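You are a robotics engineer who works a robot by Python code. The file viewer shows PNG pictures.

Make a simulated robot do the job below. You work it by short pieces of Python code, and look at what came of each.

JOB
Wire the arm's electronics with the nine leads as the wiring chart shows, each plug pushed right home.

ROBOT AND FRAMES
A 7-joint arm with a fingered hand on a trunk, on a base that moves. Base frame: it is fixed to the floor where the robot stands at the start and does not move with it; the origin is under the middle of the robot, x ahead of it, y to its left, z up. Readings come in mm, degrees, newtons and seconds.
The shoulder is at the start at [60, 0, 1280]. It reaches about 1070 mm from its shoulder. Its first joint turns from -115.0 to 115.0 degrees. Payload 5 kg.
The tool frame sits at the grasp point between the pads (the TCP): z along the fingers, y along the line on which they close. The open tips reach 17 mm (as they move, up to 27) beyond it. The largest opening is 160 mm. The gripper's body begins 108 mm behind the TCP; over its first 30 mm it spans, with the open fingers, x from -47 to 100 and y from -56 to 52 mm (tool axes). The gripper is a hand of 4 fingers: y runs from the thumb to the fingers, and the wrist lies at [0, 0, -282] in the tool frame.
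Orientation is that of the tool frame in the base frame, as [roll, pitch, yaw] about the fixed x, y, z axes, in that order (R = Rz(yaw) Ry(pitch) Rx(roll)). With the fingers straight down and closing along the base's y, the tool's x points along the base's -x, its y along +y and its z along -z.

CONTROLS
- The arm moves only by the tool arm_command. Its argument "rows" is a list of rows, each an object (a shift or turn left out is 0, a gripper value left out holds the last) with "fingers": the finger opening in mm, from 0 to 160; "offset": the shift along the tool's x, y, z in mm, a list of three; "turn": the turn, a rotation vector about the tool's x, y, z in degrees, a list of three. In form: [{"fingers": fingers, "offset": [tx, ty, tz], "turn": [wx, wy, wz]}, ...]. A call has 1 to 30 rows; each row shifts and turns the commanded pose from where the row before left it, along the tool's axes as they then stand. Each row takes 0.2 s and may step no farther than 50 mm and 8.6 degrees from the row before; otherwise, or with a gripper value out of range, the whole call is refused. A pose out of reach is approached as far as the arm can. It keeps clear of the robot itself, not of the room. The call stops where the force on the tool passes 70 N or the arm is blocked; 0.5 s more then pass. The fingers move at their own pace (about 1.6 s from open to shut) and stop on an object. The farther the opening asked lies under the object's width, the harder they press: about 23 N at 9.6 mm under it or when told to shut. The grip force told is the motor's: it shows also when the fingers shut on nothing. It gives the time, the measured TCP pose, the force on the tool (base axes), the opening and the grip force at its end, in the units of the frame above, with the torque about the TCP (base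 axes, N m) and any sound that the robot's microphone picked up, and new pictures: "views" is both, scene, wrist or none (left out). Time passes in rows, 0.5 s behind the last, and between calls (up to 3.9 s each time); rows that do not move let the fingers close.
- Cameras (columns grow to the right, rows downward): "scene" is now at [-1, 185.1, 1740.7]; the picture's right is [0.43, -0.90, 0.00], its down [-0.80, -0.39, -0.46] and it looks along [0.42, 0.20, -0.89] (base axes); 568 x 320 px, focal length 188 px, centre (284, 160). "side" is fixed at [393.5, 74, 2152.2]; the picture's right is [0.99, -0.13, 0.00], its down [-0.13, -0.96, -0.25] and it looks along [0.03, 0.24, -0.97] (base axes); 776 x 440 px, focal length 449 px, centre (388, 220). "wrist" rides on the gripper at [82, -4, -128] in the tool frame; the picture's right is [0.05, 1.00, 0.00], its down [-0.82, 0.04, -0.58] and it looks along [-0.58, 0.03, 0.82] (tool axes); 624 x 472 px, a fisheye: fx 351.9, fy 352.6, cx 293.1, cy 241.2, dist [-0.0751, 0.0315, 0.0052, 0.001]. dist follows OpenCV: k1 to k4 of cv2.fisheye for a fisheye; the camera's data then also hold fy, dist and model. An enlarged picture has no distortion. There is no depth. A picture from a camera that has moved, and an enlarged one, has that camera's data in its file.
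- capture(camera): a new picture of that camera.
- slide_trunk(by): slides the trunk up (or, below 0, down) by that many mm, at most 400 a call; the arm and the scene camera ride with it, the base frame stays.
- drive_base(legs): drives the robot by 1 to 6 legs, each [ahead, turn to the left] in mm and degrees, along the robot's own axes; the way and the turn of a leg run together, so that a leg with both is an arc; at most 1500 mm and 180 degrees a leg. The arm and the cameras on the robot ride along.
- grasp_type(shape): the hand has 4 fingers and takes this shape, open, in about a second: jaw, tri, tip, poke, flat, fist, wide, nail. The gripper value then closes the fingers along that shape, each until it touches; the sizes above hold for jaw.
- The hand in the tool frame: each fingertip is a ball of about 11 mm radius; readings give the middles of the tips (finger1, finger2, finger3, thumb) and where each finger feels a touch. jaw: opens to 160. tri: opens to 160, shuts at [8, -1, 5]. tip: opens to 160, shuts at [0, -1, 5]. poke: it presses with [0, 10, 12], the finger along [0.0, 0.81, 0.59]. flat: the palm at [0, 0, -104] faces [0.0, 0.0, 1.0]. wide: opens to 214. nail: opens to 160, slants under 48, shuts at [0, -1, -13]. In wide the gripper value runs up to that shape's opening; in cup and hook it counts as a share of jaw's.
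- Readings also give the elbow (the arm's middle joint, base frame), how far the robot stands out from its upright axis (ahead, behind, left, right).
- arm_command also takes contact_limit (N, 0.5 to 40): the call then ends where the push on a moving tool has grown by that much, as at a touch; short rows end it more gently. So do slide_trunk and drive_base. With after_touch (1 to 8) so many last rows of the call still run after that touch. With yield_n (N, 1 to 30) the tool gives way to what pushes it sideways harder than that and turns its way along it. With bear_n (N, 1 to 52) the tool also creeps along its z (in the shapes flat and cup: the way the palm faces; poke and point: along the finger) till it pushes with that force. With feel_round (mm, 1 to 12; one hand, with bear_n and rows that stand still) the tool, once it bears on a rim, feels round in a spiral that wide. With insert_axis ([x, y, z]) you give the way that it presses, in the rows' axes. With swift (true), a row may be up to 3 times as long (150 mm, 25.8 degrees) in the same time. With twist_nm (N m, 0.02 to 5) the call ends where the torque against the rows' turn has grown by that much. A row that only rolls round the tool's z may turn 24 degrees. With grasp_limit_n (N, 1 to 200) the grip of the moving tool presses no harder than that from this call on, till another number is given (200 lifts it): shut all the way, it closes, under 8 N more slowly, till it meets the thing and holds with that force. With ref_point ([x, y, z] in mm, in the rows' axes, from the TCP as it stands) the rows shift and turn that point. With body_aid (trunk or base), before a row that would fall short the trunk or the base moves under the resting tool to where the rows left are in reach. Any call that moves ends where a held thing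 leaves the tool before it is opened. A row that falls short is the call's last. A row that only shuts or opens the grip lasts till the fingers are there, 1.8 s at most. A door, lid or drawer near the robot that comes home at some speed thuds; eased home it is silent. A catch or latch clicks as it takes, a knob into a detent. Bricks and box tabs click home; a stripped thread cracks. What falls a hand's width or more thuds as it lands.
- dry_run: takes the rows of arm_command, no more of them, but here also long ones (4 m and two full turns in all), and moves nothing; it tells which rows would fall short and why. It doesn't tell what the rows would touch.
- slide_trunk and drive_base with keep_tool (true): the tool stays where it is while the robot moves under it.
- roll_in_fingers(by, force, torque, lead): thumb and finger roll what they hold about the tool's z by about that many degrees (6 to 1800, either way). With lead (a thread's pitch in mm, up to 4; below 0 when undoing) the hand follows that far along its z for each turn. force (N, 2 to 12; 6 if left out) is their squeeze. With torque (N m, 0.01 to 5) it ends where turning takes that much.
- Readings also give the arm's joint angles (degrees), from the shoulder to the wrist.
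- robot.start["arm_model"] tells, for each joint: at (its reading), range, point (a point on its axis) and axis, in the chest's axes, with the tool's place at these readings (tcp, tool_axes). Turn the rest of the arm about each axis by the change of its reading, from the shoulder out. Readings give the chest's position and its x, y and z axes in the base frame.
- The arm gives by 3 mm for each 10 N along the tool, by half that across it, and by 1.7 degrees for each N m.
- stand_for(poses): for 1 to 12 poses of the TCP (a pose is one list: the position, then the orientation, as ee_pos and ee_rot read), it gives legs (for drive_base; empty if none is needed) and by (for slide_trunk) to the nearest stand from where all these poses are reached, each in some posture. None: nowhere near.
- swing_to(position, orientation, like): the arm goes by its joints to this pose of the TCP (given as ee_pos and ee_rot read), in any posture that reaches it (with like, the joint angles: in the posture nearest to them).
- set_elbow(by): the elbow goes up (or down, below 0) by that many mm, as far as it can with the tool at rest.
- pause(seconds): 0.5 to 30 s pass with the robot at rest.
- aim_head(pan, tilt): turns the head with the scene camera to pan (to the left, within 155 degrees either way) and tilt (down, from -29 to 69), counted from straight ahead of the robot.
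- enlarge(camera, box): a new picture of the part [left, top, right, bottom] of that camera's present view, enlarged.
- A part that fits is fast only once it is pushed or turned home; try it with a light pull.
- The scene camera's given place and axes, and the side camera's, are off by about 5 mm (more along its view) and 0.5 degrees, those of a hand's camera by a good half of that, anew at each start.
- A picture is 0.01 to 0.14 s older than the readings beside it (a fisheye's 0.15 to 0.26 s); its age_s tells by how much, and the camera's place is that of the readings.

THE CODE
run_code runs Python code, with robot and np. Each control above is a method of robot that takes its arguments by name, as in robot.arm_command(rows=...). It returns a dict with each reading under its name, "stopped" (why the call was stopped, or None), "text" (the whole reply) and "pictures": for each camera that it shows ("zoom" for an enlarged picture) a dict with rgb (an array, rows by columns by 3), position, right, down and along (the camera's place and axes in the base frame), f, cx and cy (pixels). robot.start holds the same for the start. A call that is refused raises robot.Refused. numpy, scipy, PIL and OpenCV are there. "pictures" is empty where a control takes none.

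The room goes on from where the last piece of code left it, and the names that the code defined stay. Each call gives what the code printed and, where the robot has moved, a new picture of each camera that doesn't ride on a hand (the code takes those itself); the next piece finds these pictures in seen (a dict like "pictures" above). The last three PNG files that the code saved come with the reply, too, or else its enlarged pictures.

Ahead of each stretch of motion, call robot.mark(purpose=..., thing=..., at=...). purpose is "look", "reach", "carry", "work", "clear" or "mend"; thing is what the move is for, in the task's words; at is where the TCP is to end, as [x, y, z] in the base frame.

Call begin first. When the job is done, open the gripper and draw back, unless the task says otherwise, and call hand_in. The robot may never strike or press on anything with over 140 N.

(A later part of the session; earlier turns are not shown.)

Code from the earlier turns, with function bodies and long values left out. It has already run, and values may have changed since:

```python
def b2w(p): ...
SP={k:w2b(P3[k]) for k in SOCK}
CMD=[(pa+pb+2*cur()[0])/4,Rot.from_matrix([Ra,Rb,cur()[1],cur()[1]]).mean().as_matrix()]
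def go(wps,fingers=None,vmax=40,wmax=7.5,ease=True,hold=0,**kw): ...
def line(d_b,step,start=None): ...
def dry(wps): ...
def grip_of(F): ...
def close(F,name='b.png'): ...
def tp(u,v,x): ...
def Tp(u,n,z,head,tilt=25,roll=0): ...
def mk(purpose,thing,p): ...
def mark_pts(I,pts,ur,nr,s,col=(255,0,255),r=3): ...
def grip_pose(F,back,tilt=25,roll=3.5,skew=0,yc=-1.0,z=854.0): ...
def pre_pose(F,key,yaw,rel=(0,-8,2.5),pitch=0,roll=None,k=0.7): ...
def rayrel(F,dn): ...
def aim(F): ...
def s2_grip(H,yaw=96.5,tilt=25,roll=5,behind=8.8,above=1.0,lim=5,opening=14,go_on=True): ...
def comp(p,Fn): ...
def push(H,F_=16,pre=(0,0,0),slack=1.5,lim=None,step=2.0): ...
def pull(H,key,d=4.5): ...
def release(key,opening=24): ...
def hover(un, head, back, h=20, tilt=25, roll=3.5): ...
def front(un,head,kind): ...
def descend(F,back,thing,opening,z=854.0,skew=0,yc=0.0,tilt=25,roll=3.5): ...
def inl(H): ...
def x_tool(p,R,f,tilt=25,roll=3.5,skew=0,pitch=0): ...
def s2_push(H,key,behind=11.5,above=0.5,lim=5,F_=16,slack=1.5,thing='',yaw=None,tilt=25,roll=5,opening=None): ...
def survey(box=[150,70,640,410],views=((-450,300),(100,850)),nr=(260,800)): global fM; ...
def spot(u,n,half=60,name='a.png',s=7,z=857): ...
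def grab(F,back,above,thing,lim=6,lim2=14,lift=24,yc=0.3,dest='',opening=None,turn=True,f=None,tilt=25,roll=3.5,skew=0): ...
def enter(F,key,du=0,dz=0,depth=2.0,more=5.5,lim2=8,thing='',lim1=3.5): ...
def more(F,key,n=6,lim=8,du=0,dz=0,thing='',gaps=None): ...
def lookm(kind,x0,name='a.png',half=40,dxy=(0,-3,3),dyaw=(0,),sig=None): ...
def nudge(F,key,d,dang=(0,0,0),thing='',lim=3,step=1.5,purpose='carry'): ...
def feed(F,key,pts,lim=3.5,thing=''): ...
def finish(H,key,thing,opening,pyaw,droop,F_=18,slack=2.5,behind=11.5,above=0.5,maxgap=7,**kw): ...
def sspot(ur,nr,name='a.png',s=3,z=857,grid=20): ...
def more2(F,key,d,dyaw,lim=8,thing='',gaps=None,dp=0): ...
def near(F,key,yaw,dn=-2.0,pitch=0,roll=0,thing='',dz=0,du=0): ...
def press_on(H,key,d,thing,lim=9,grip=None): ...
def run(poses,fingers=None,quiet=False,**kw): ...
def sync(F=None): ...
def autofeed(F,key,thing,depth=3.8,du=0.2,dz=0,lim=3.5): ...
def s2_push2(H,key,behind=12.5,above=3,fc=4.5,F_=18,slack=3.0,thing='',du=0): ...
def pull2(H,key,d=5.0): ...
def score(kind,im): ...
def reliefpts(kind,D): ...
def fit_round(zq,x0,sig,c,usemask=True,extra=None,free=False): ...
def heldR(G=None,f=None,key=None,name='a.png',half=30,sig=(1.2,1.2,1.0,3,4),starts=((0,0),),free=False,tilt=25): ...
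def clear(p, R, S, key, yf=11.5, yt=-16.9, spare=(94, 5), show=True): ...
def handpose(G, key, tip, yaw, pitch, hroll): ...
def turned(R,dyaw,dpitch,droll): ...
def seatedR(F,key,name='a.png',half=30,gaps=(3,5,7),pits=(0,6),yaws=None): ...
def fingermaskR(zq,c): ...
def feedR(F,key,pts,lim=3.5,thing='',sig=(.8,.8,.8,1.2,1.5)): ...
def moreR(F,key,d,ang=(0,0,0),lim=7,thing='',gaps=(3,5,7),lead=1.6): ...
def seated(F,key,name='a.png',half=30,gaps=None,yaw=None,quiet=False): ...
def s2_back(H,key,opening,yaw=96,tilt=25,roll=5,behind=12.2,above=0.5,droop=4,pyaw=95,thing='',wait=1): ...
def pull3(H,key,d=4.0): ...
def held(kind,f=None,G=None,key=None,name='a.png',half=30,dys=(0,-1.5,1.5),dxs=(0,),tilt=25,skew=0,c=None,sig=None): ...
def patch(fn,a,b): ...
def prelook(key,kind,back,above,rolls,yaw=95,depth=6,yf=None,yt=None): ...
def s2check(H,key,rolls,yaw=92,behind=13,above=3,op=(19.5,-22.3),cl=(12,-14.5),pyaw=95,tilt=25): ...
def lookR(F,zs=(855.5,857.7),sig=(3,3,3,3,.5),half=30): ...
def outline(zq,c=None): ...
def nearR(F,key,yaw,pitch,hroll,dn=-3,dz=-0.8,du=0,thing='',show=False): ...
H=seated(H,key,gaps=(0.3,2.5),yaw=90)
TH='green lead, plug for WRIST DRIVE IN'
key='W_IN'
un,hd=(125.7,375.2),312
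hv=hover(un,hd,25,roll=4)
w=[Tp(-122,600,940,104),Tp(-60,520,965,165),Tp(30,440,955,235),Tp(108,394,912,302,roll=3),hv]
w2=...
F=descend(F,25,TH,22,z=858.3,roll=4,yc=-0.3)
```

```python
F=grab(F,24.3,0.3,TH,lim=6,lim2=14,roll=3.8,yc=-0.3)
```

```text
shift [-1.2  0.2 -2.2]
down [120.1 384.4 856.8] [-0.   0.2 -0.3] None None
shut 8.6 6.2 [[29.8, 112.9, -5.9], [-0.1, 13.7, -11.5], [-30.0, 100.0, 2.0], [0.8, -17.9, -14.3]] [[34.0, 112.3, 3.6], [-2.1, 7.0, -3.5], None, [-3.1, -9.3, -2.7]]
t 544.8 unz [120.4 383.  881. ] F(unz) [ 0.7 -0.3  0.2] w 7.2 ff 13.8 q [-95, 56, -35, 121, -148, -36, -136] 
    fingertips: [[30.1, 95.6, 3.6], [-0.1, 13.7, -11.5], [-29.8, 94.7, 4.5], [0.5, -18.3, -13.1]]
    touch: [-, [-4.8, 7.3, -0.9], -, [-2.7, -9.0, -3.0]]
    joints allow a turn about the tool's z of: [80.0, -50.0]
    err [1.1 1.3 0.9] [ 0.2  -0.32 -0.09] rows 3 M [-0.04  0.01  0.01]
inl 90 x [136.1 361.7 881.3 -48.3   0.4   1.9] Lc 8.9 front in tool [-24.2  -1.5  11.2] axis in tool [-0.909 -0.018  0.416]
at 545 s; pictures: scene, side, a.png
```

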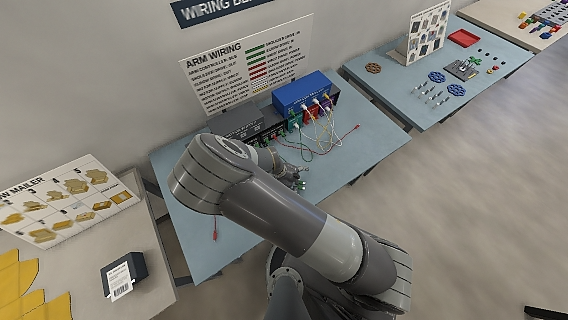

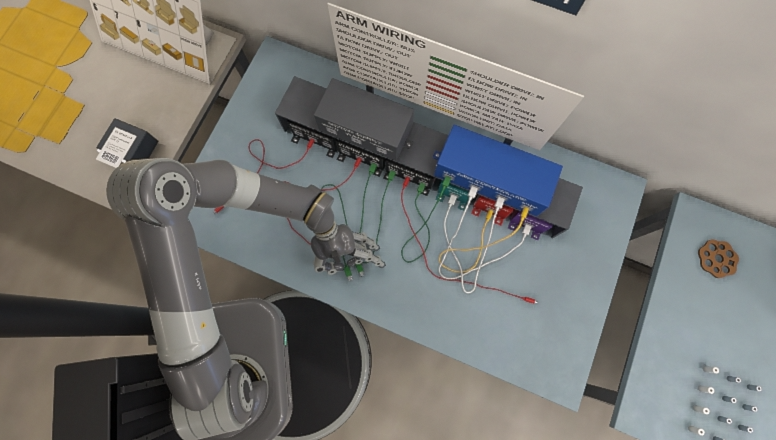

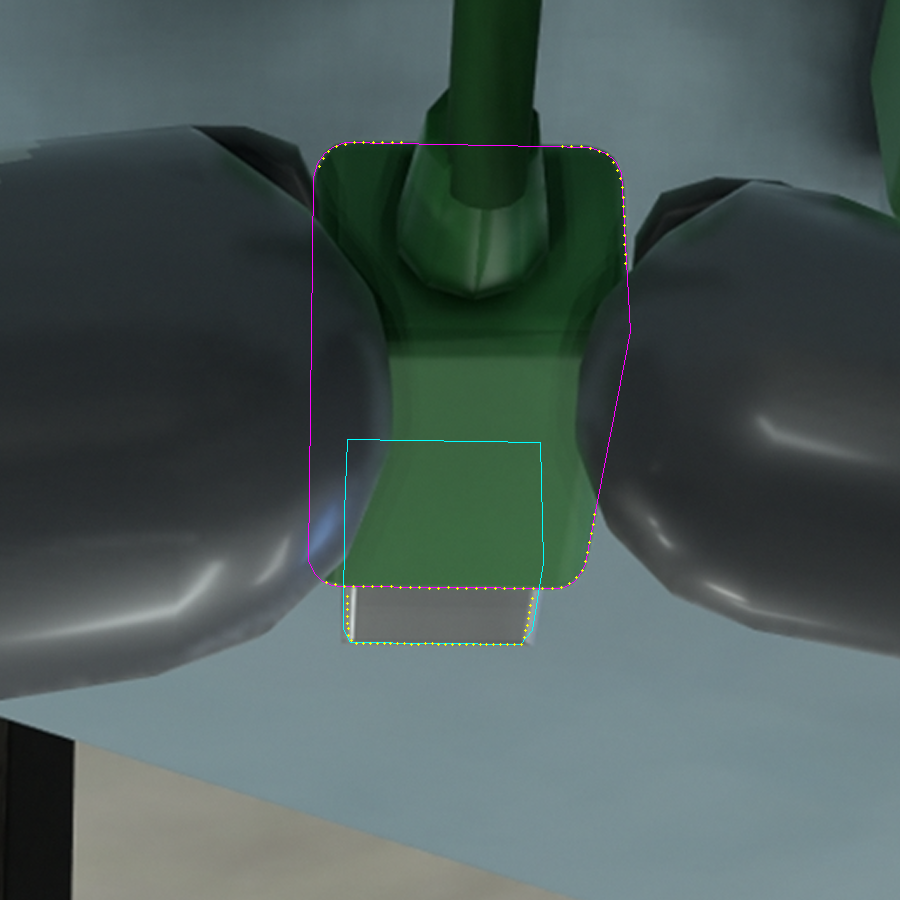

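```python
G=grip_of(F)
t,Rt=pre_pose(F,key,94.5,(1.5,-11,6),roll=0.3,k=0.3)
clear(t,Rt,SP[key],key,yf=13.7,yt=-18.3)
w=[Tp(112,385,916,304),Tp(45,382,945,255),Tp(-50,432,948,195),Tp(-94,530,936,130),Tp(-86,616,909,98,roll=2),(t,Rt)]
r=dry(w)
if 'every row' in r['text']:
    mk('carry',TH,t); r=go(w,vmax=30,wmax=7.5,hold=3,fingers=0)
    F=held('G',G=G,key=key,dys=(0,1,-1)); close(F); clear(*F['tcp'],F['S'],key,yf=13.7,yt=-18.3)
```

```text
{'thumb': 49.3, 'finger': 26.7, 'spare': 31.2, 'th_cable': 44.3, 'fi_cable': 12.1, 'face': 19.2, 'table': 18.3}
every row is in reach

t 552.3 unz [-81.4 650.3 892. ] F(unz) [ 0.7 -0.4 -0.2] w 7.1 ff 13.7 q [-79, 51, -9, 106, -68, -6, -7] 
    mean force: [0.14, 0.22, -0.09]
    fingertips: [[30.9, 94.6, 4.3], [-0.1, 13.7, -11.5], [-29.8, 94.7, 4.5], [0.5, -18.3, -13.1]]
    touch: [-, [-3.4, 6.2, -2.6], -, [-4.0, -10.4, -1.4]]
    joints allow a turn about the tool's z of: [340.0, -130.0]
    err [ 1.3  2.  -0.4] [-0.07 -0.27 -0.18] rows 35 M [0.   0.01 0.05]
inl 65 x [-81.9 676.7 893.9  95.6   0.7   1.4] Lc 10.5 front in tool [-23.8  -0.9  10. ] axis in tool [-0.914  0.002  0.405]
socket W_IN [-85.2  697.58 887.18  13.1    9.1 ] d [ 0.92 -0.67  0.58] n 38 med 0.17
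tip-socket [ 2.17 -8.91  6.83] axis at mouth [1.3  6.93] body gap 20.85 ang [95.6  0.7  1.4]
finger3 gap to face 15.9
sight error u,z [0.89 1.95] tip n -8.9
{'thumb': 46.8, 'finger': 24.2, 'spare': 29.7, 'th_cable': 43.6, 'fi_cable': 12.7, 'face': 15.9, 'table': 18.2}
at 552 s; pictures: scene, side, a.png, b.png
```

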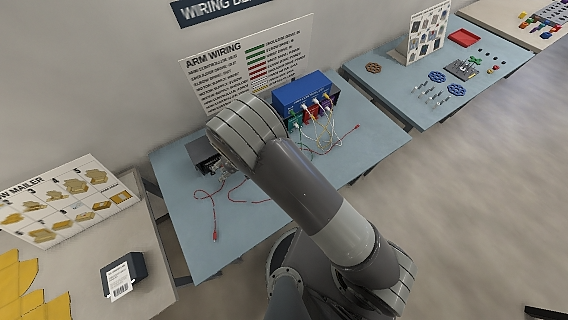

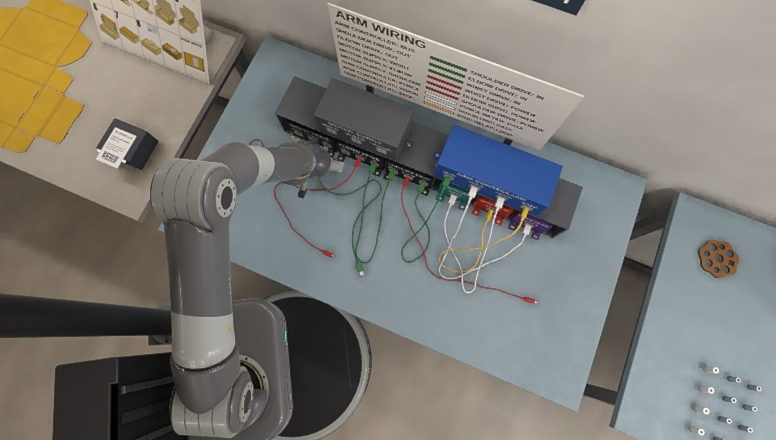

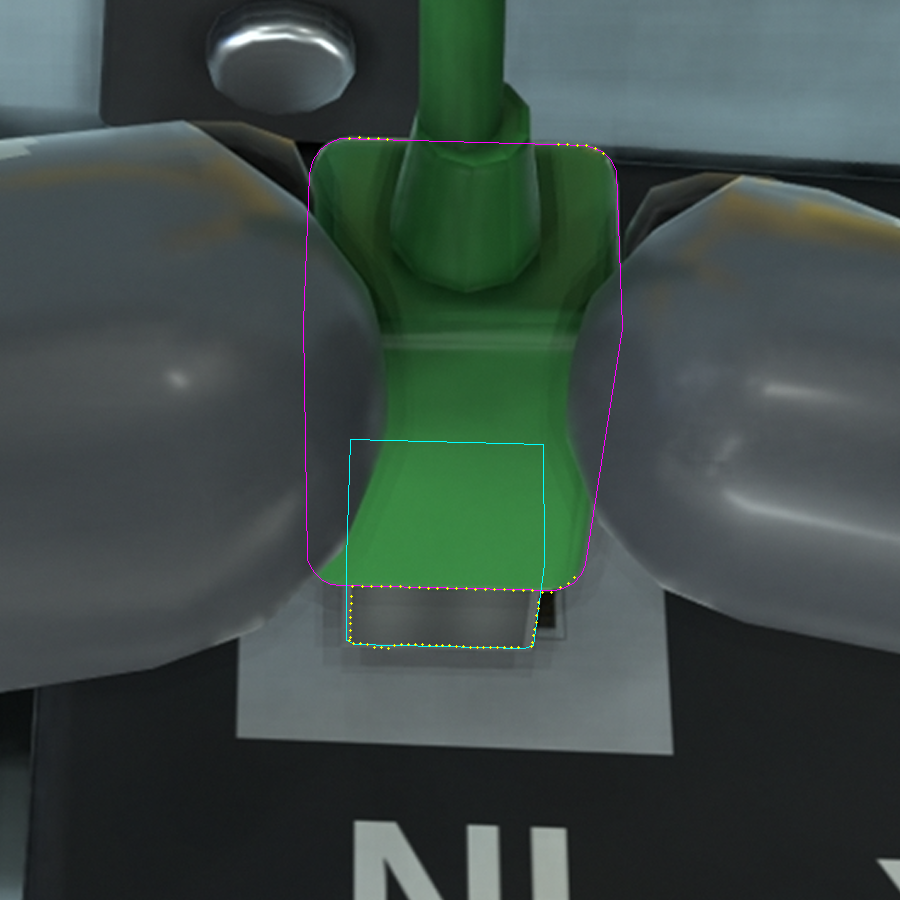

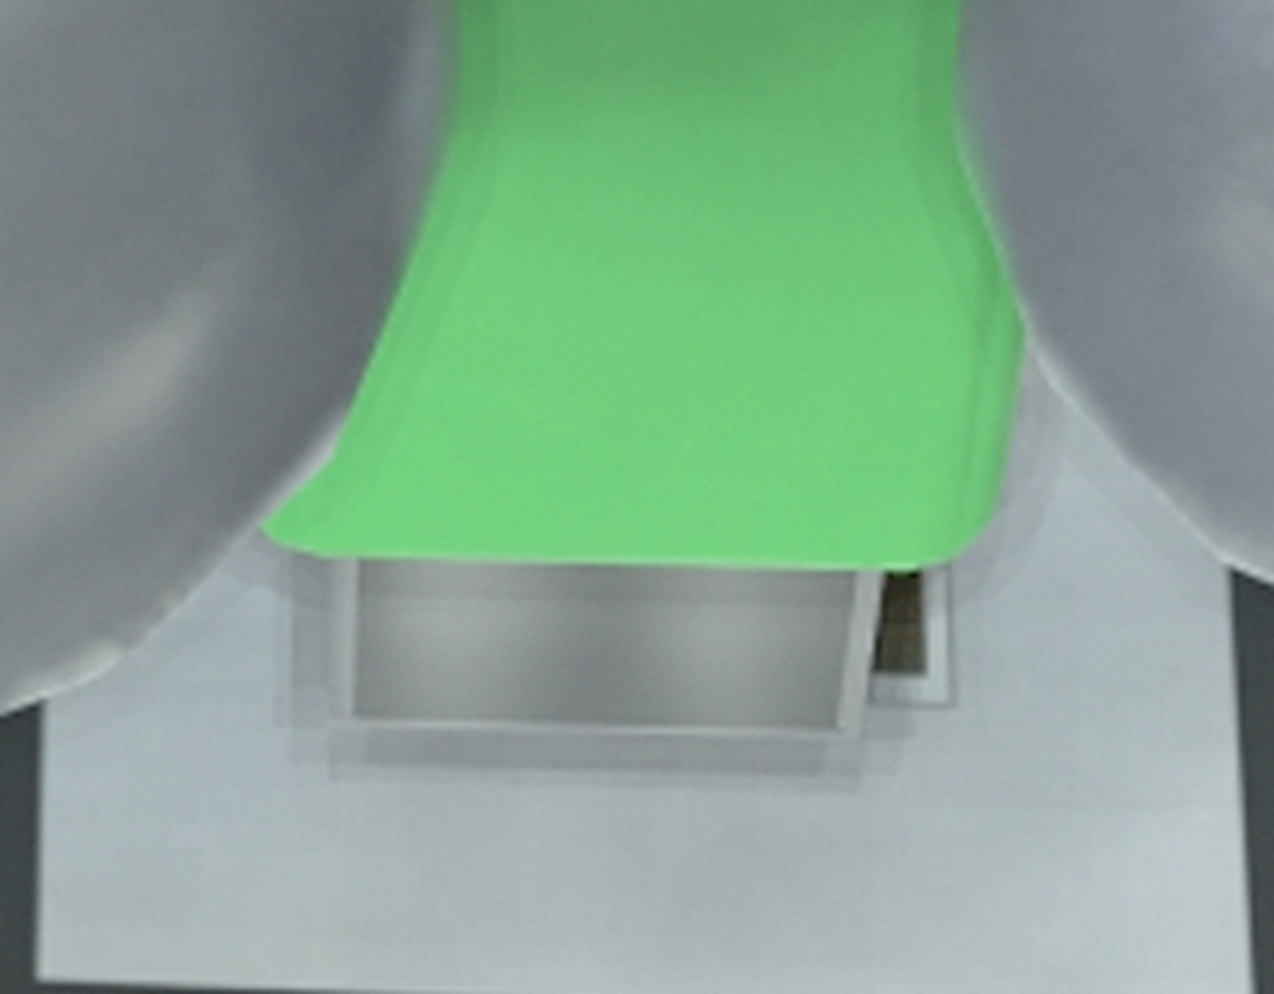

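```python
F=near(F,key,94.8,dn=-3,dz=-1.0,du=0.5,thing=TH); clear(*F['tcp'],F['S'],key,yf=13.7,yt=-18.3)
```

```text
t 553.8 unz [-82.7 655.5 886. ] F(unz) [0.6 0.7 0.1] w 7.1 ff 14.2 q [-75, 52, -3, 104, -73, 1, -8] 
    mean force: [-0.09, 0.1, -0.25]
    fingertips: [[30.9, 94.6, 4.3], [-0.1, 13.7, -11.5], [-29.8, 94.7, 4.5], [0.5, -18.3, -13.1]]
    touch: [-, [-4.0, 6.8, -2.5], -, [-4.6, -10.0, -2.4]]
    joints allow a turn about the tool's z of: [360.0, -250.0]
    err [ 1.7  1.3 -0.8] [ 0.14 -0.02  0.  ] rows 5 M [-0.01  0.04  0.03]
inl 73 x [-82.9 682.2 887.5  95.   -0.1   0.2] Lc 11.5 front in tool [-23.4  -1.    9.6] axis in tool [-0.913  0.004  0.408]
socket W_IN [-84.81 697.62 886.49  13.1    9.1 ] d [ 1.3  -0.62 -0.11] n 56 med 0.22
tip-socket [ 0.88 -3.43  1.01] axis at mouth [0.58 1.01] body gap 15.38 ang [95.  -0.1  0.2]
finger3 gap to face 8.6
sight error u,z [ 0.48 -1.  ] tip n -3.4
{'thumb': 44.1, 'finger': 15.0, 'spare': 29.1, 'th_cable': 42.8, 'fi_cable': 5.9, 'face': 8.6, 'table': 10.6}
at 554 s; pictures: scene, side, a.png, b.png
```

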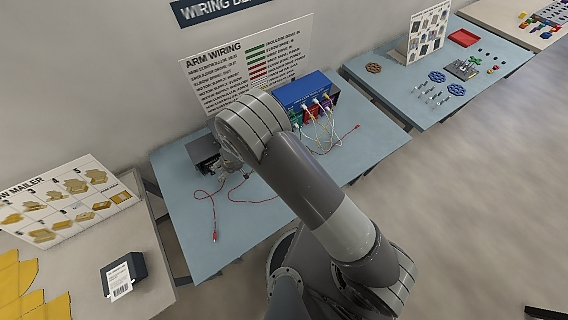

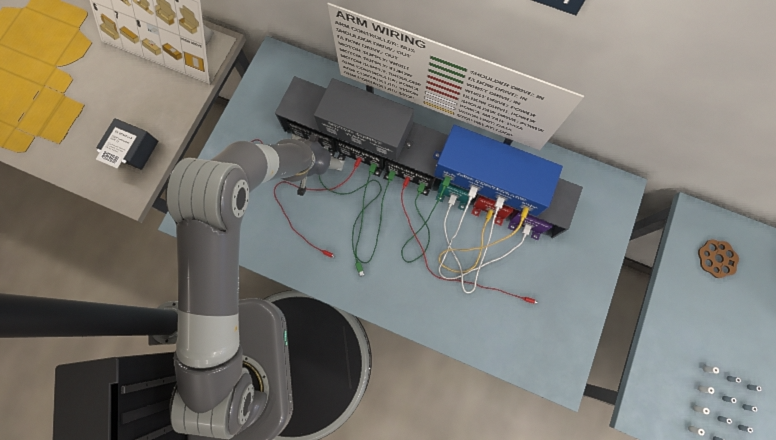

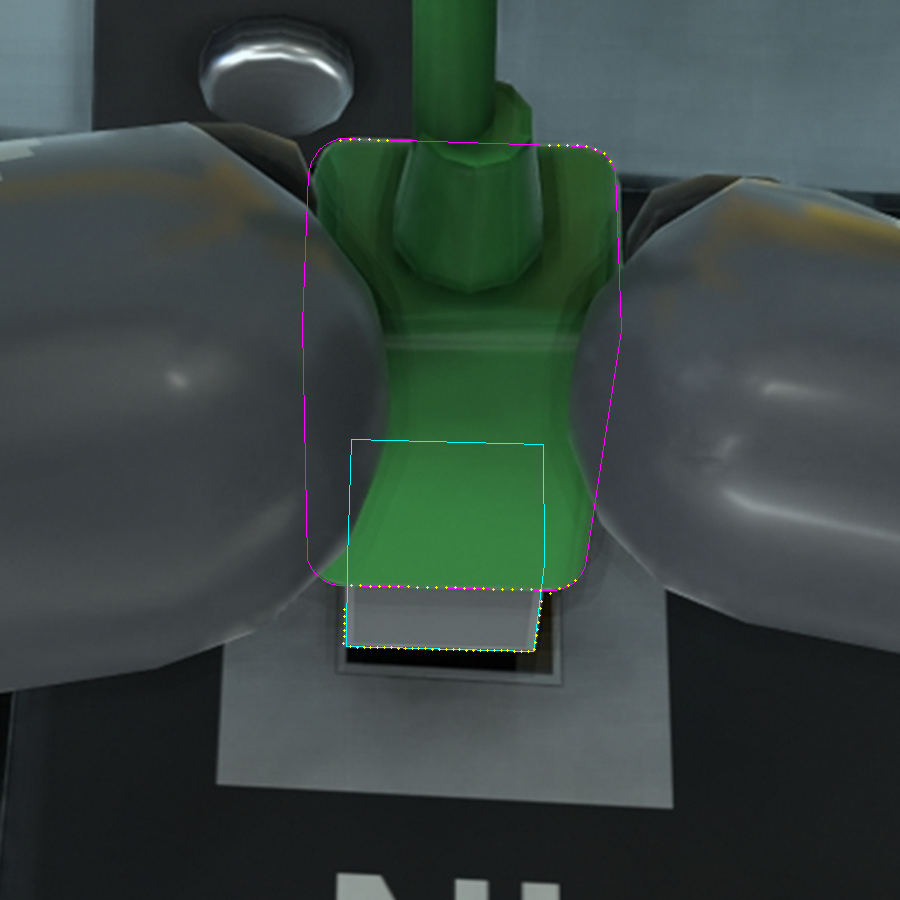

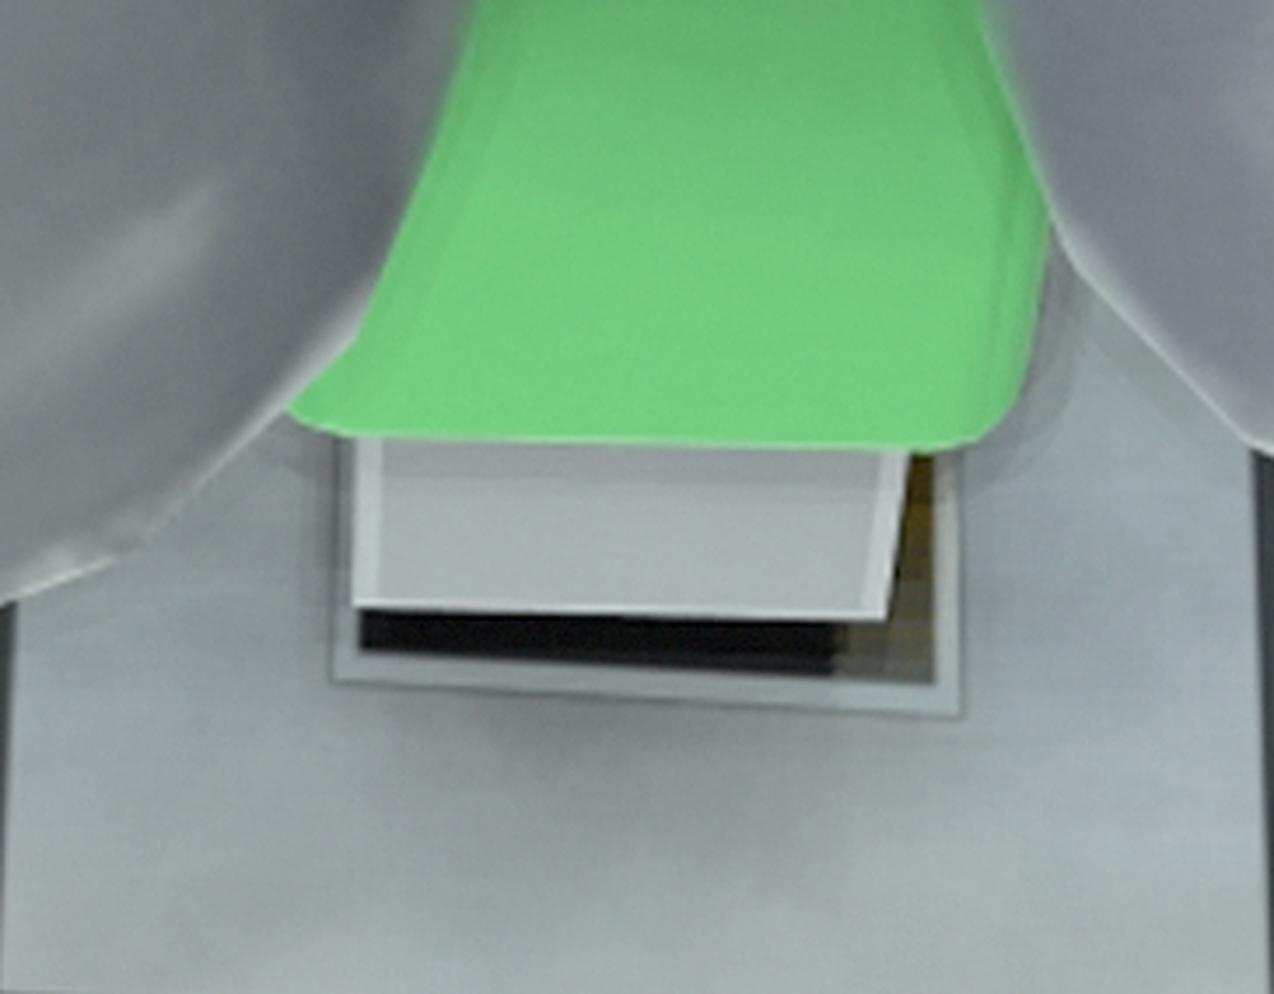

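```python
F=autofeed(F,key,TH,depth=3.8,du=0.2,dz=0.3); clear(*F['tcp'],F['S'],key,yf=13.7,yt=-18.3)
```

```text
t 555.8 unz [-84.3 662.5 885.5] F(unz) [-0.1 -1.  -0.4] w 7.1 ff 13.7 q [-72, 52, 0, 103, -74, 3, -10] STOP:stopped in row 7: the force on the tool changed by as much as was asked; the commanded pose now lies on the row's line, as far along as the tool got
    fingertips: [[30.9, 94.6, 4.3], [-0.1, 13.7, -11.5], [-29.8, 94.7, 4.5], [0.5, -18.3, -13.1]]
    touch: [-, [-3.9, 6.6, -1.7], -, [-1.2, -10.3, -1.7]]
    joints allow a turn about the tool's z of: [340.0, -170.0]
    stopped in row 7: the force on the tool changed by as much as was asked; the commanded pose now lies on the row's line, as far along as the tool got
    err [ 0.8  1.  -0.6] [ 0.14 -0.02  0.  ] rows 7 M [-0.01  0.02  0.02]
inl 52 x [-84.4 684.  888.2  95.4  -2.8   0.9] Lc 10.5 front in tool [-21.1  -0.6   7.4] axis in tool [-0.893  0.012  0.451]
socket W_IN [-85.94 697.5  886.15  13.1    9.1 ] d [ 0.18 -0.75 -0.45] n 40 med 0.1
tip-socket [ 0.42 -1.54  1.43] axis at mouth [0.27 1.35] body gap 13.47 ang [95.4 -2.8  0.9]
finger3 gap to face 3.5
sight error u,z [0.23 0.38] tip n -1.5
{'thumb': 42.4, 'finger': 10.7, 'spare': 29.3, 'th_cable': 42.9, 'fi_cable': 5.8, 'face': 3.5, 'table': 10.7}
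at 556 s; pictures: scene, side, a.png, b.png
```

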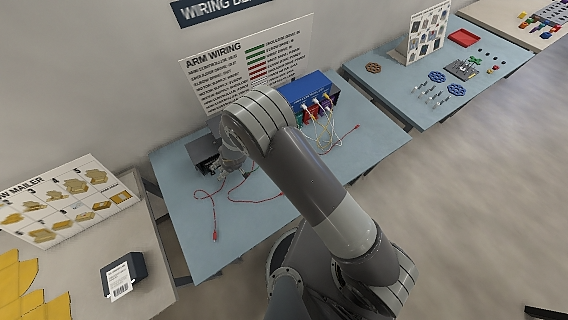

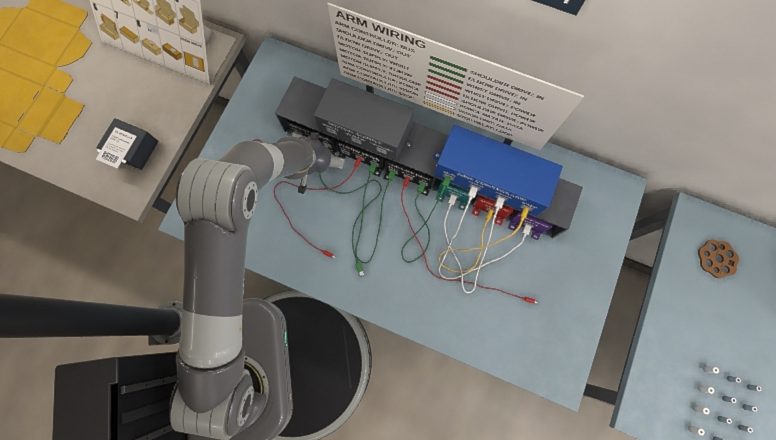

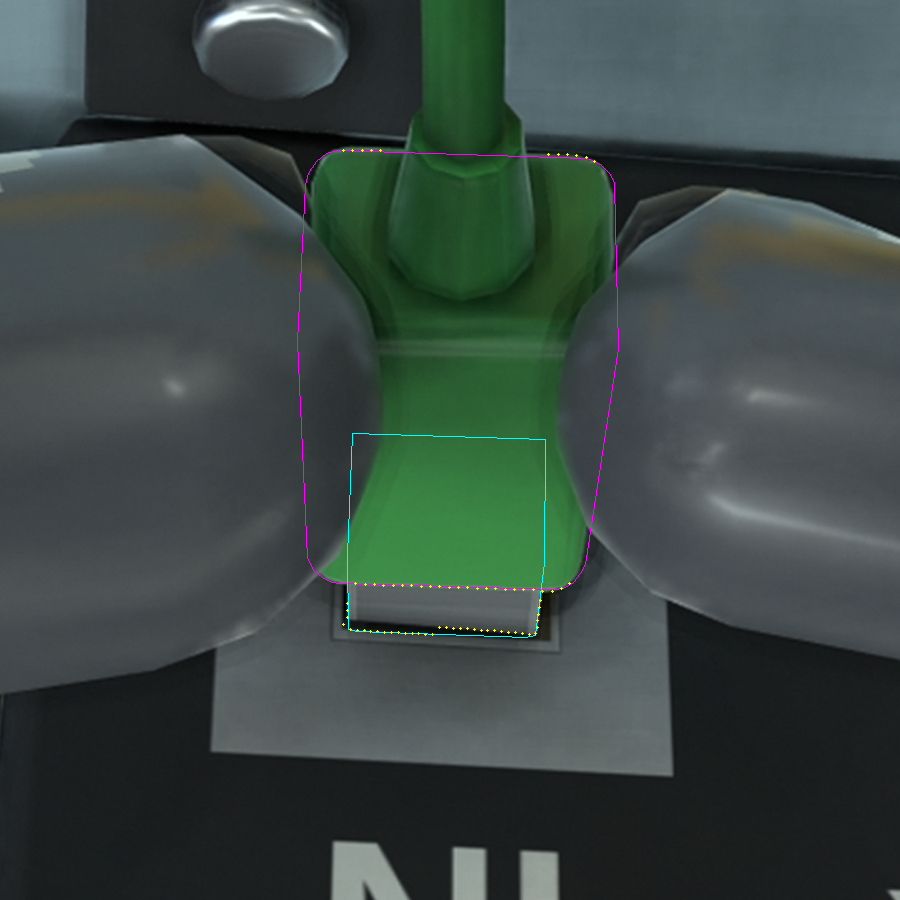

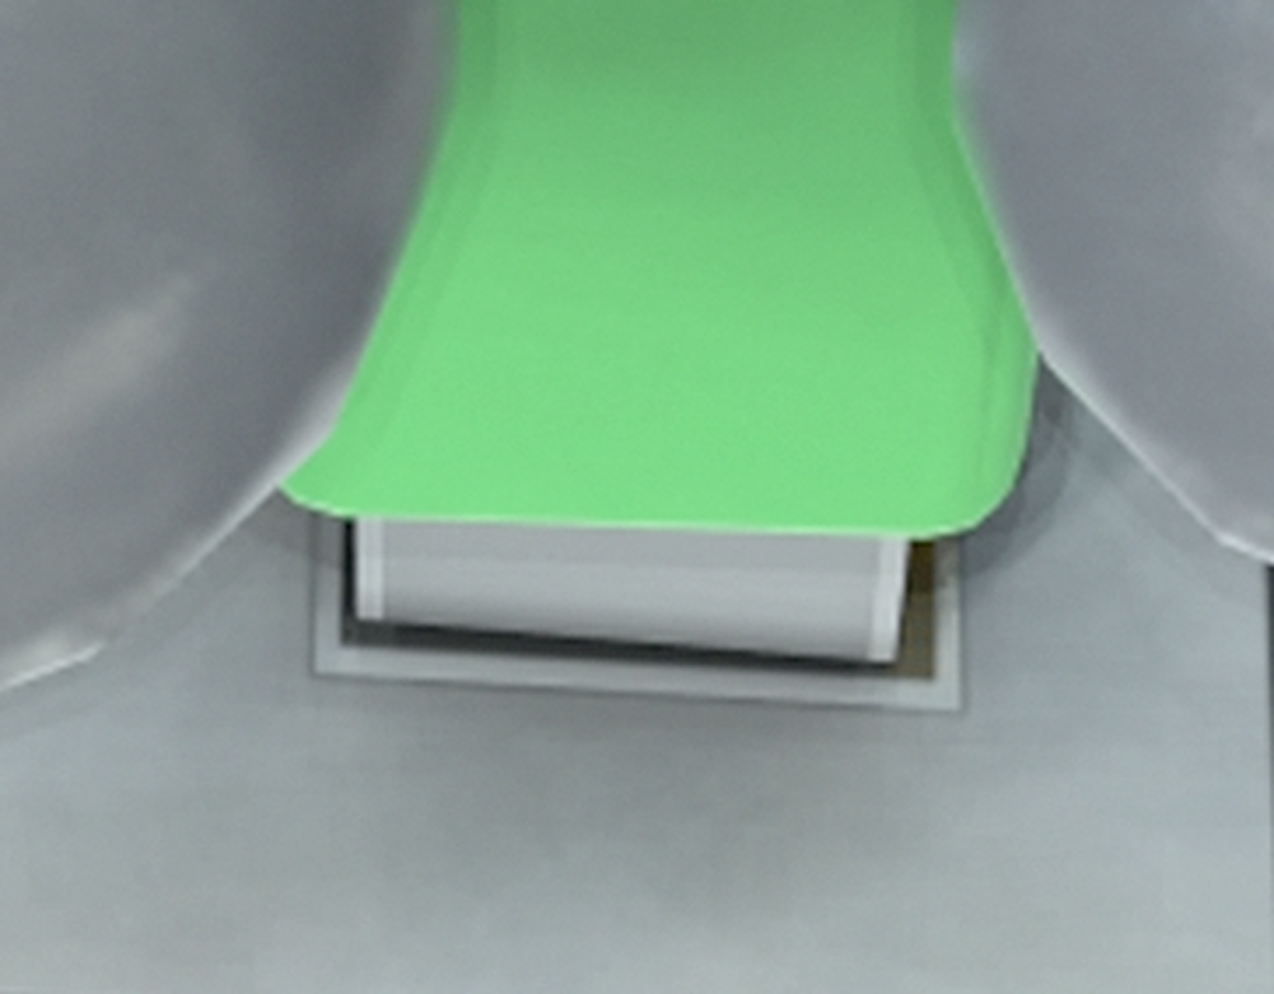

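```python
F['x'][4]=0
H=seated(F,key,gaps=(7,8.5,10,11.5)); clear(*H['tcp'],H['S'],key,yf=13.7,yt=-18.3)
```

```text
inliers 33 front in tool [-24.8  -0.4  11.6] rear in tool [ 1.  -0.9  0.8]
tip-socket [-0.32  3.51  0.02] axis at mouth [ 0.03 -0.06] body gap 8.43 ang [95.6  1.2  1.7]
finger3 gap to face 3.5
{'thumb': 42.5, 'finger': 10.7, 'spare': 29.4, 'th_cable': 43.0, 'fi_cable': 5.8, 'face': 3.5, 'table': 10.8}
at 556 s; pictures: a.png
```

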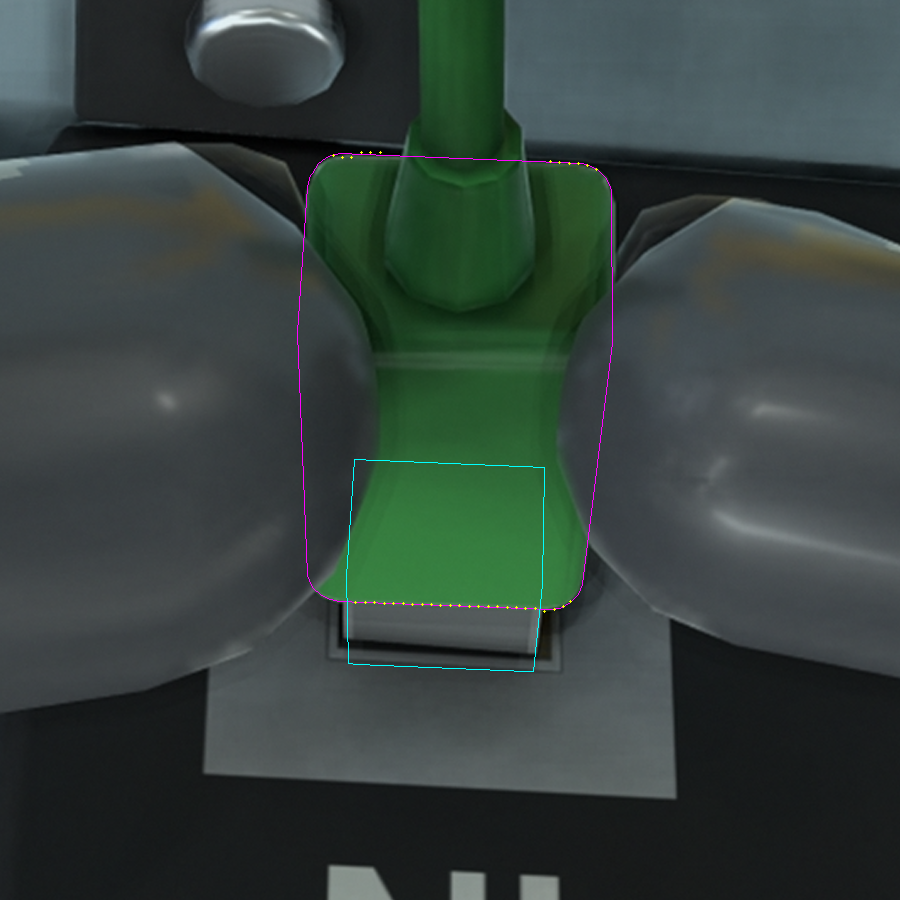

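```python
H=more2(H,key,(0.0,5.2,0),0.3,lim=7.5,thing=TH,gaps=(3,5,7,9)); clear(*H['tcp'],H['S'],key,yf=13.7,yt=-18.3)
```

```text
t 557.0 unz [-83.5 663.5 887.4] F(unz) [ 0.4 -6.6  0.1] w 7.2 ff 14.1 q [-70, 53, 3, 102, -74, 5, -13] 
    fingertips: [[30.9, 94.6, 4.3], [-0.1, 13.7, -11.5], [-29.8, 94.7, 4.5], [0.7, -17.5, -14.5]]
    touch: [-, [-3.4, 7.5, -1.5], -, [-1.4, -9.0, -2.5]]
    joints allow a turn about the tool's z of: [330.0, -160.0]
    err [ 0.7 -4.1  1.9] [-0.2  -0.02  0.2 ] rows 5 M [ 0.   -0.02 -0.02]
inliers 32 front in tool [-23.9  -0.2  11. ] rear in tool [ 1.6 -0.9 -0.6]
tip-socket [-0.66  5.45 -0.11] axis at mouth [-0.02 -0.05] body gap 6.46 ang [96.7 -0.7  0.6]
finger3 gap to face 1.4
{'thumb': 41.1, 'finger': 8.8, 'spare': 29.4, 'th_cable': 42.9, 'fi_cable': 6.2, 'face': 1.5, 'table': 11.0}
at 557 s; pictures: scene, side, a.png, b.png
```

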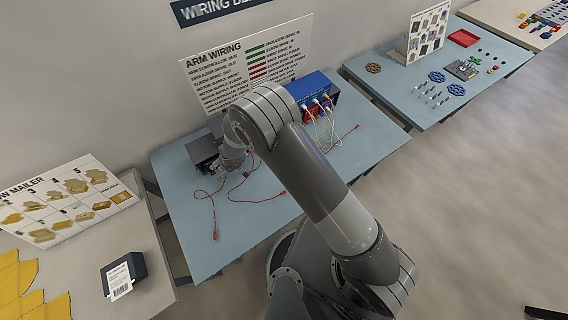

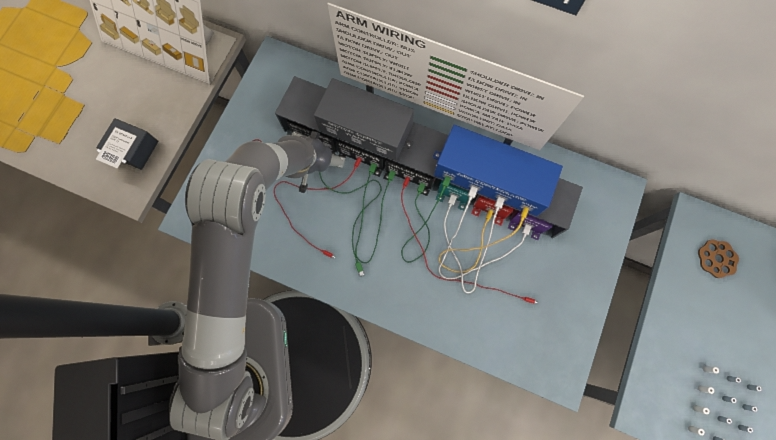

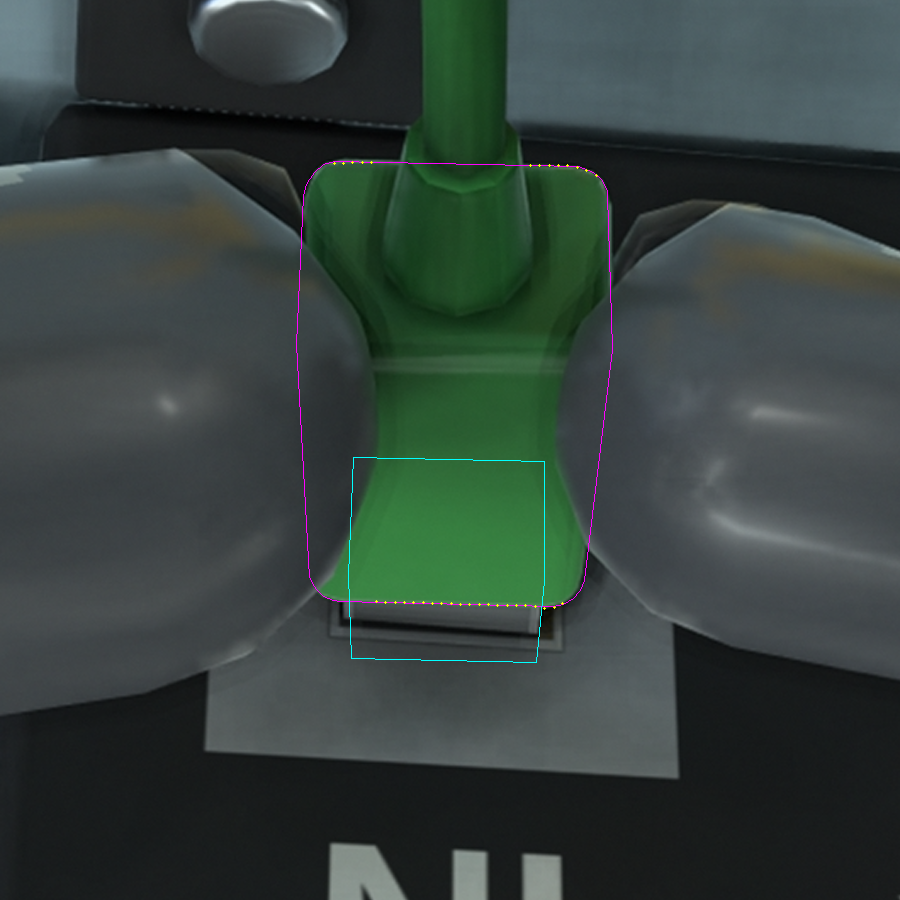

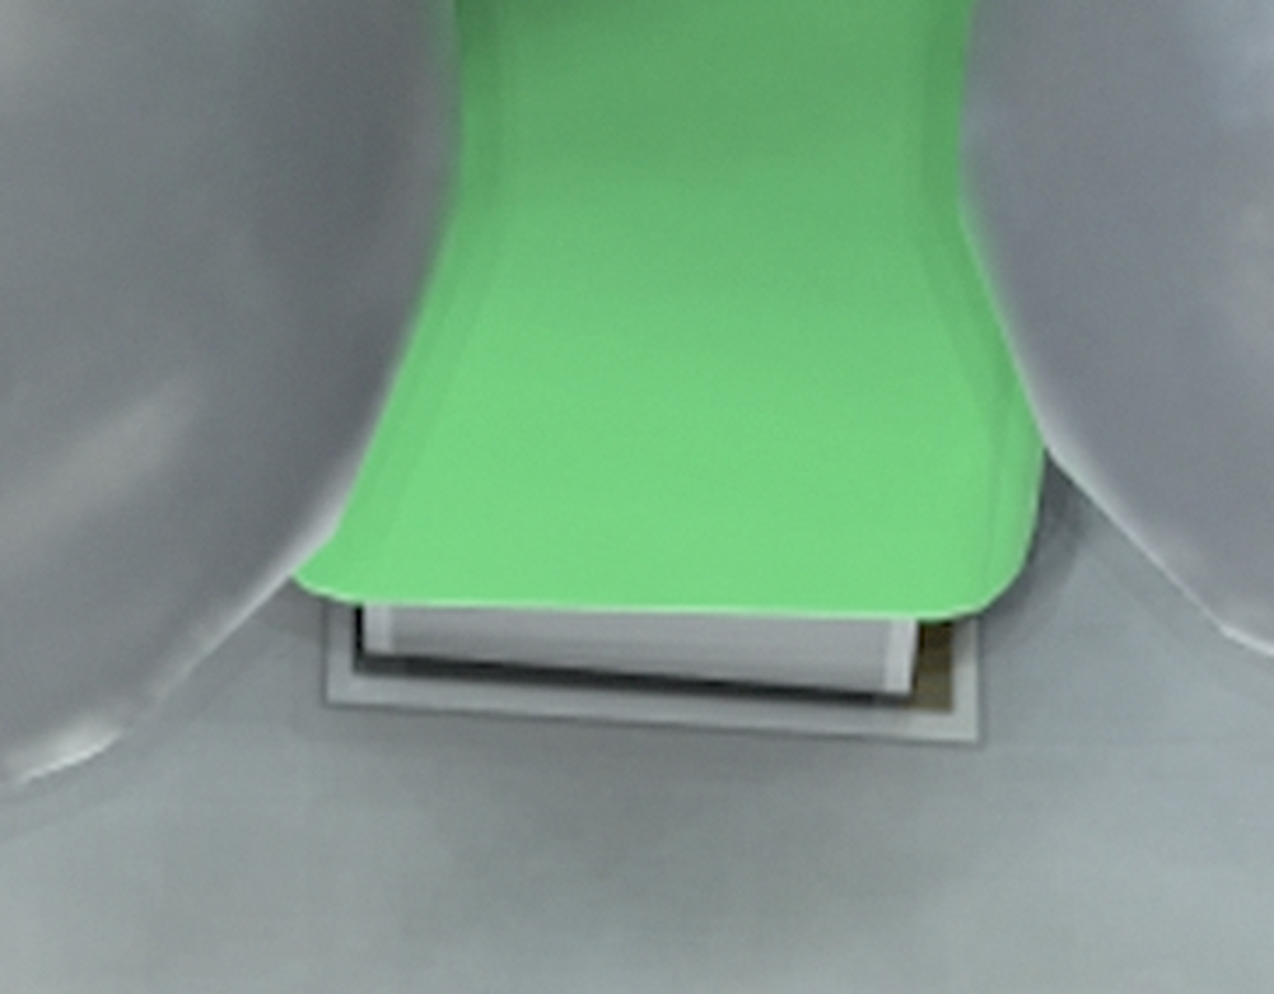

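```python
H=moreG=None
H=seated(F,key,gaps=(5,6.5,8),name=None)
mk('work',TH,CMD[0]+b2w([-1,2.2,-.4])); ps=line([-1.0,2.2,-0.4],1.2); r=run(ps+[ps[-1]],fingers=0,contact_limit=6)
H=seated(H,key,gaps=(4,5.5,7)); close(H)
```

```text
inliers 33 front in tool [-23.8  -0.2  10.9] rear in tool [ 1.7 -0.9 -0.7]
tip-socket [-0.63  5.4  -0.08] axis at mouth [-0.   -0.02] body gap 6.52 ang [96.6 -0.7  0.6]
finger3 gap to face 1.4
t 558.0 unz [-86.  665.1 887.1] F(unz) [-0.2 -9.7  0.7] w 7.3 ff 13.5 q [-69, 53, 4, 102, -74, 6, -14] 
    fingertips: [[30.9, 94.6, 4.3], [-0.1, 13.7, -11.5], [-29.8, 94.7, 4.5], [0.7, -17.5, -14.5]]
    touch: [-, [-3.1, 6.7, -1.9], -, [-1.9, -8.7, -1.5]]
    joints allow a turn about the tool's z of: [330.0, -160.0]
    err [-0.9 -4.8  2. ] [-0.29 -0.12  0.16] rows 4 M [ 0.05 -0.04  0.02]
inliers 33 front in tool [-23.9  -0.4  10.7] rear in tool [ 1.8 -1.1 -0.4]
tip-socket [-0.75  6.64  0.02] axis at mouth [ 0.03 -0.03] body gap 5.28 ang [96.7  0.3  1. ]
finger3 gap to face 0.1
at 558 s; pictures: scene, side, a.png, b.png
```

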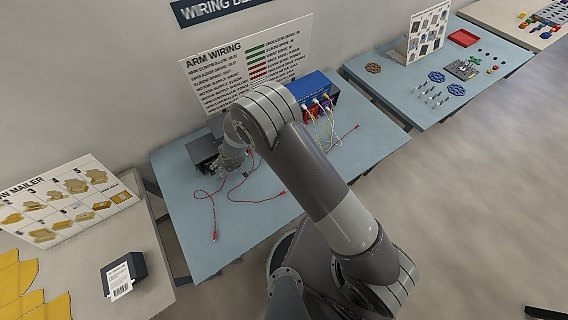

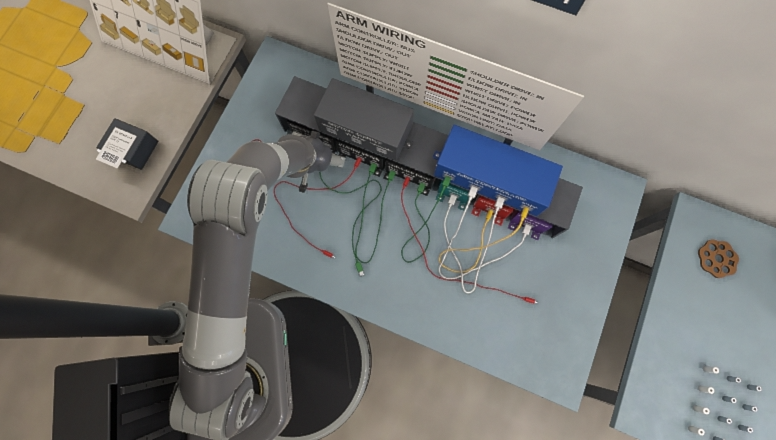

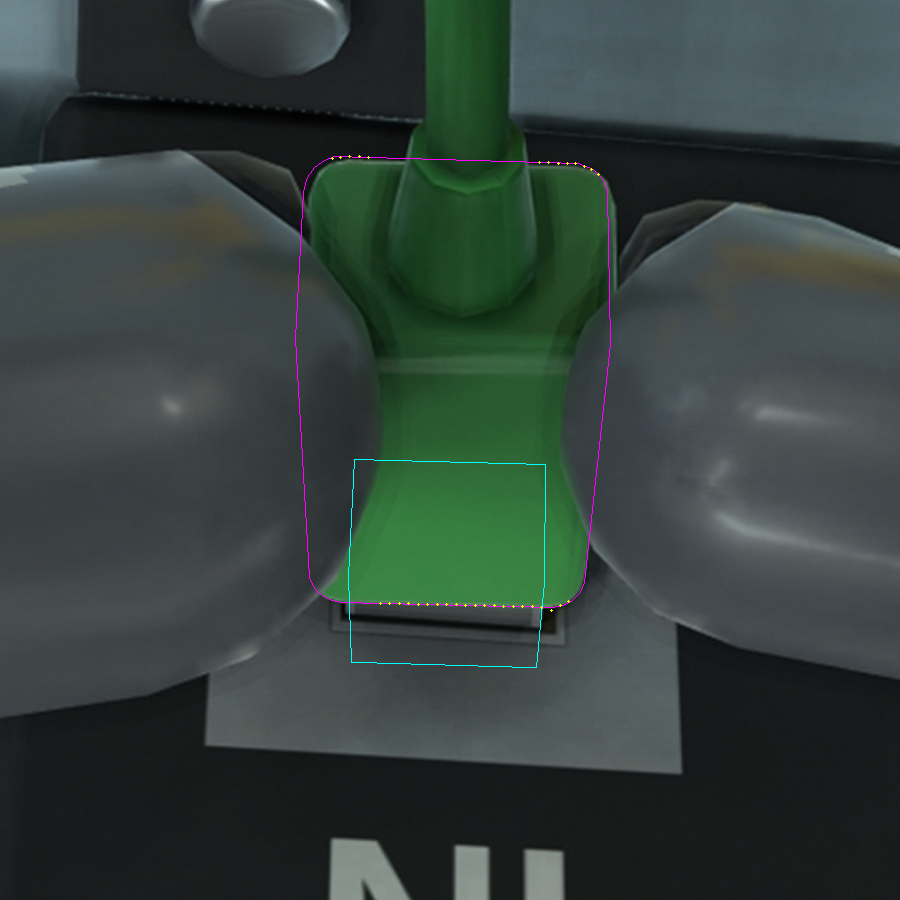

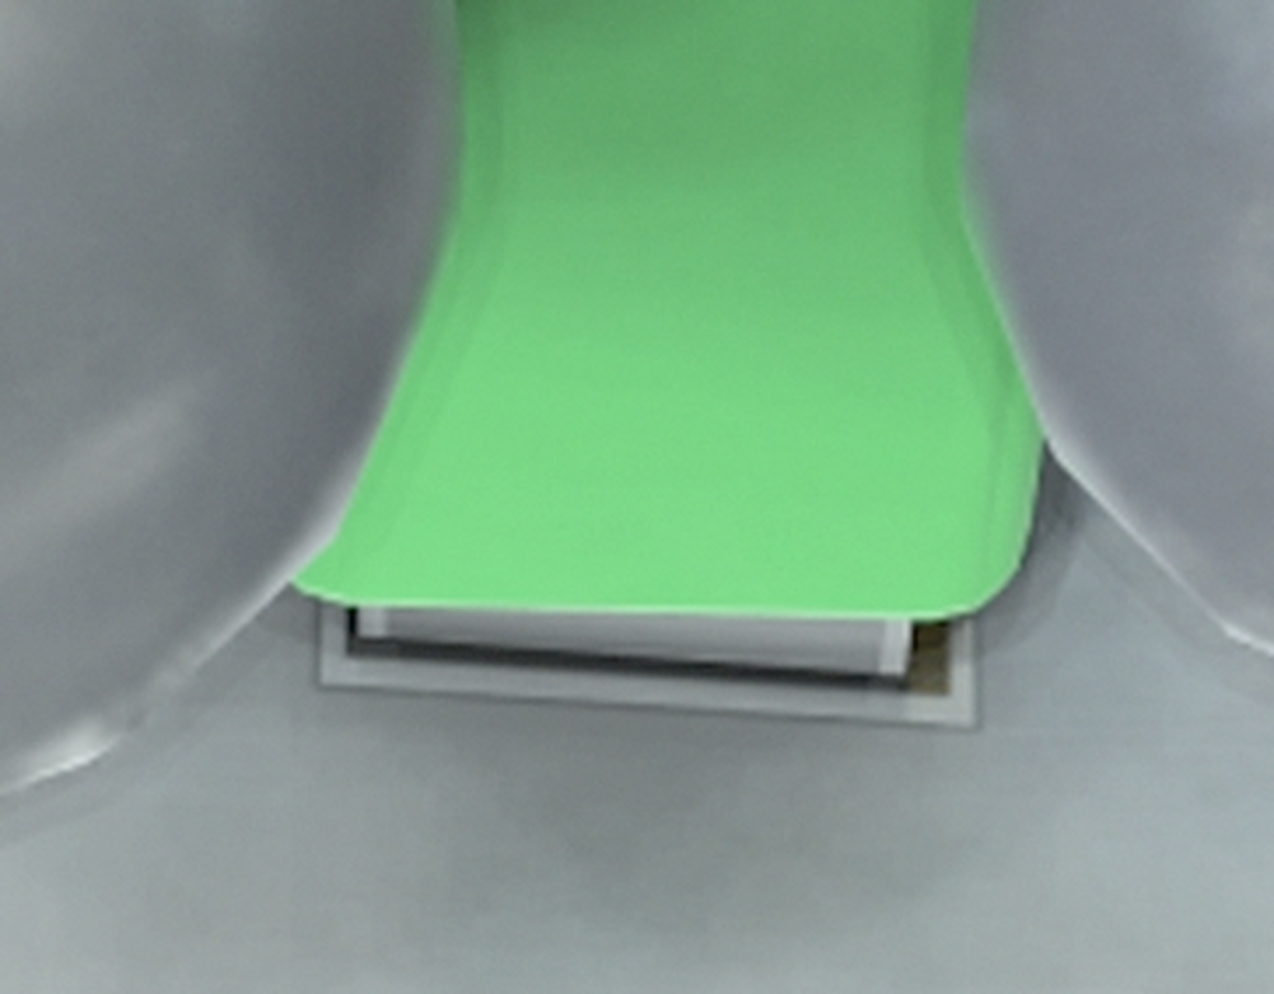

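```python
H=s2_back(H,key,19.5,yaw=92,roll=3,pyaw=95.5,droop=0.5,behind=13,above=3.5,thing=TH)
```

```text
back by [-0.6 -9.4 -8.6]
t 559.6 unz [-85.6 656.1 878.3] F(unz) [ 0.4 -0.7  0.4] w 19.5 ff 0.1 q [-82, 54, -12, 104, -66, -7, -3] 
    mean force: [0.31, -0.05, 0.1]
    fingertips: [[29.6, 121.8, -12.6], [-0.1, 20.3, -12.2], [-30.6, 123.7, -13.8], [-0.4, -23.4, -13.6]]
    joints allow a turn about the tool's z of: [330.0, -110.0]
    err [ 0.1 -1.1  1.8] [-0.26 -0.1   0.17] rows 6 M [ 0.02 -0.02  0.  ]
inliers 111 front in tool [-34.9   0.2   7.2] rear in tool [-9.4 -1.  -4.3]
tip-socket [-0.42  6.31 -0.06] axis at mouth [ 0.1  -0.11] body gap 5.65 ang [94.7  0.5 -0.6]
finger3 gap to face 12.1
at 560 s; pictures: scene, side, a.png, b.png
```

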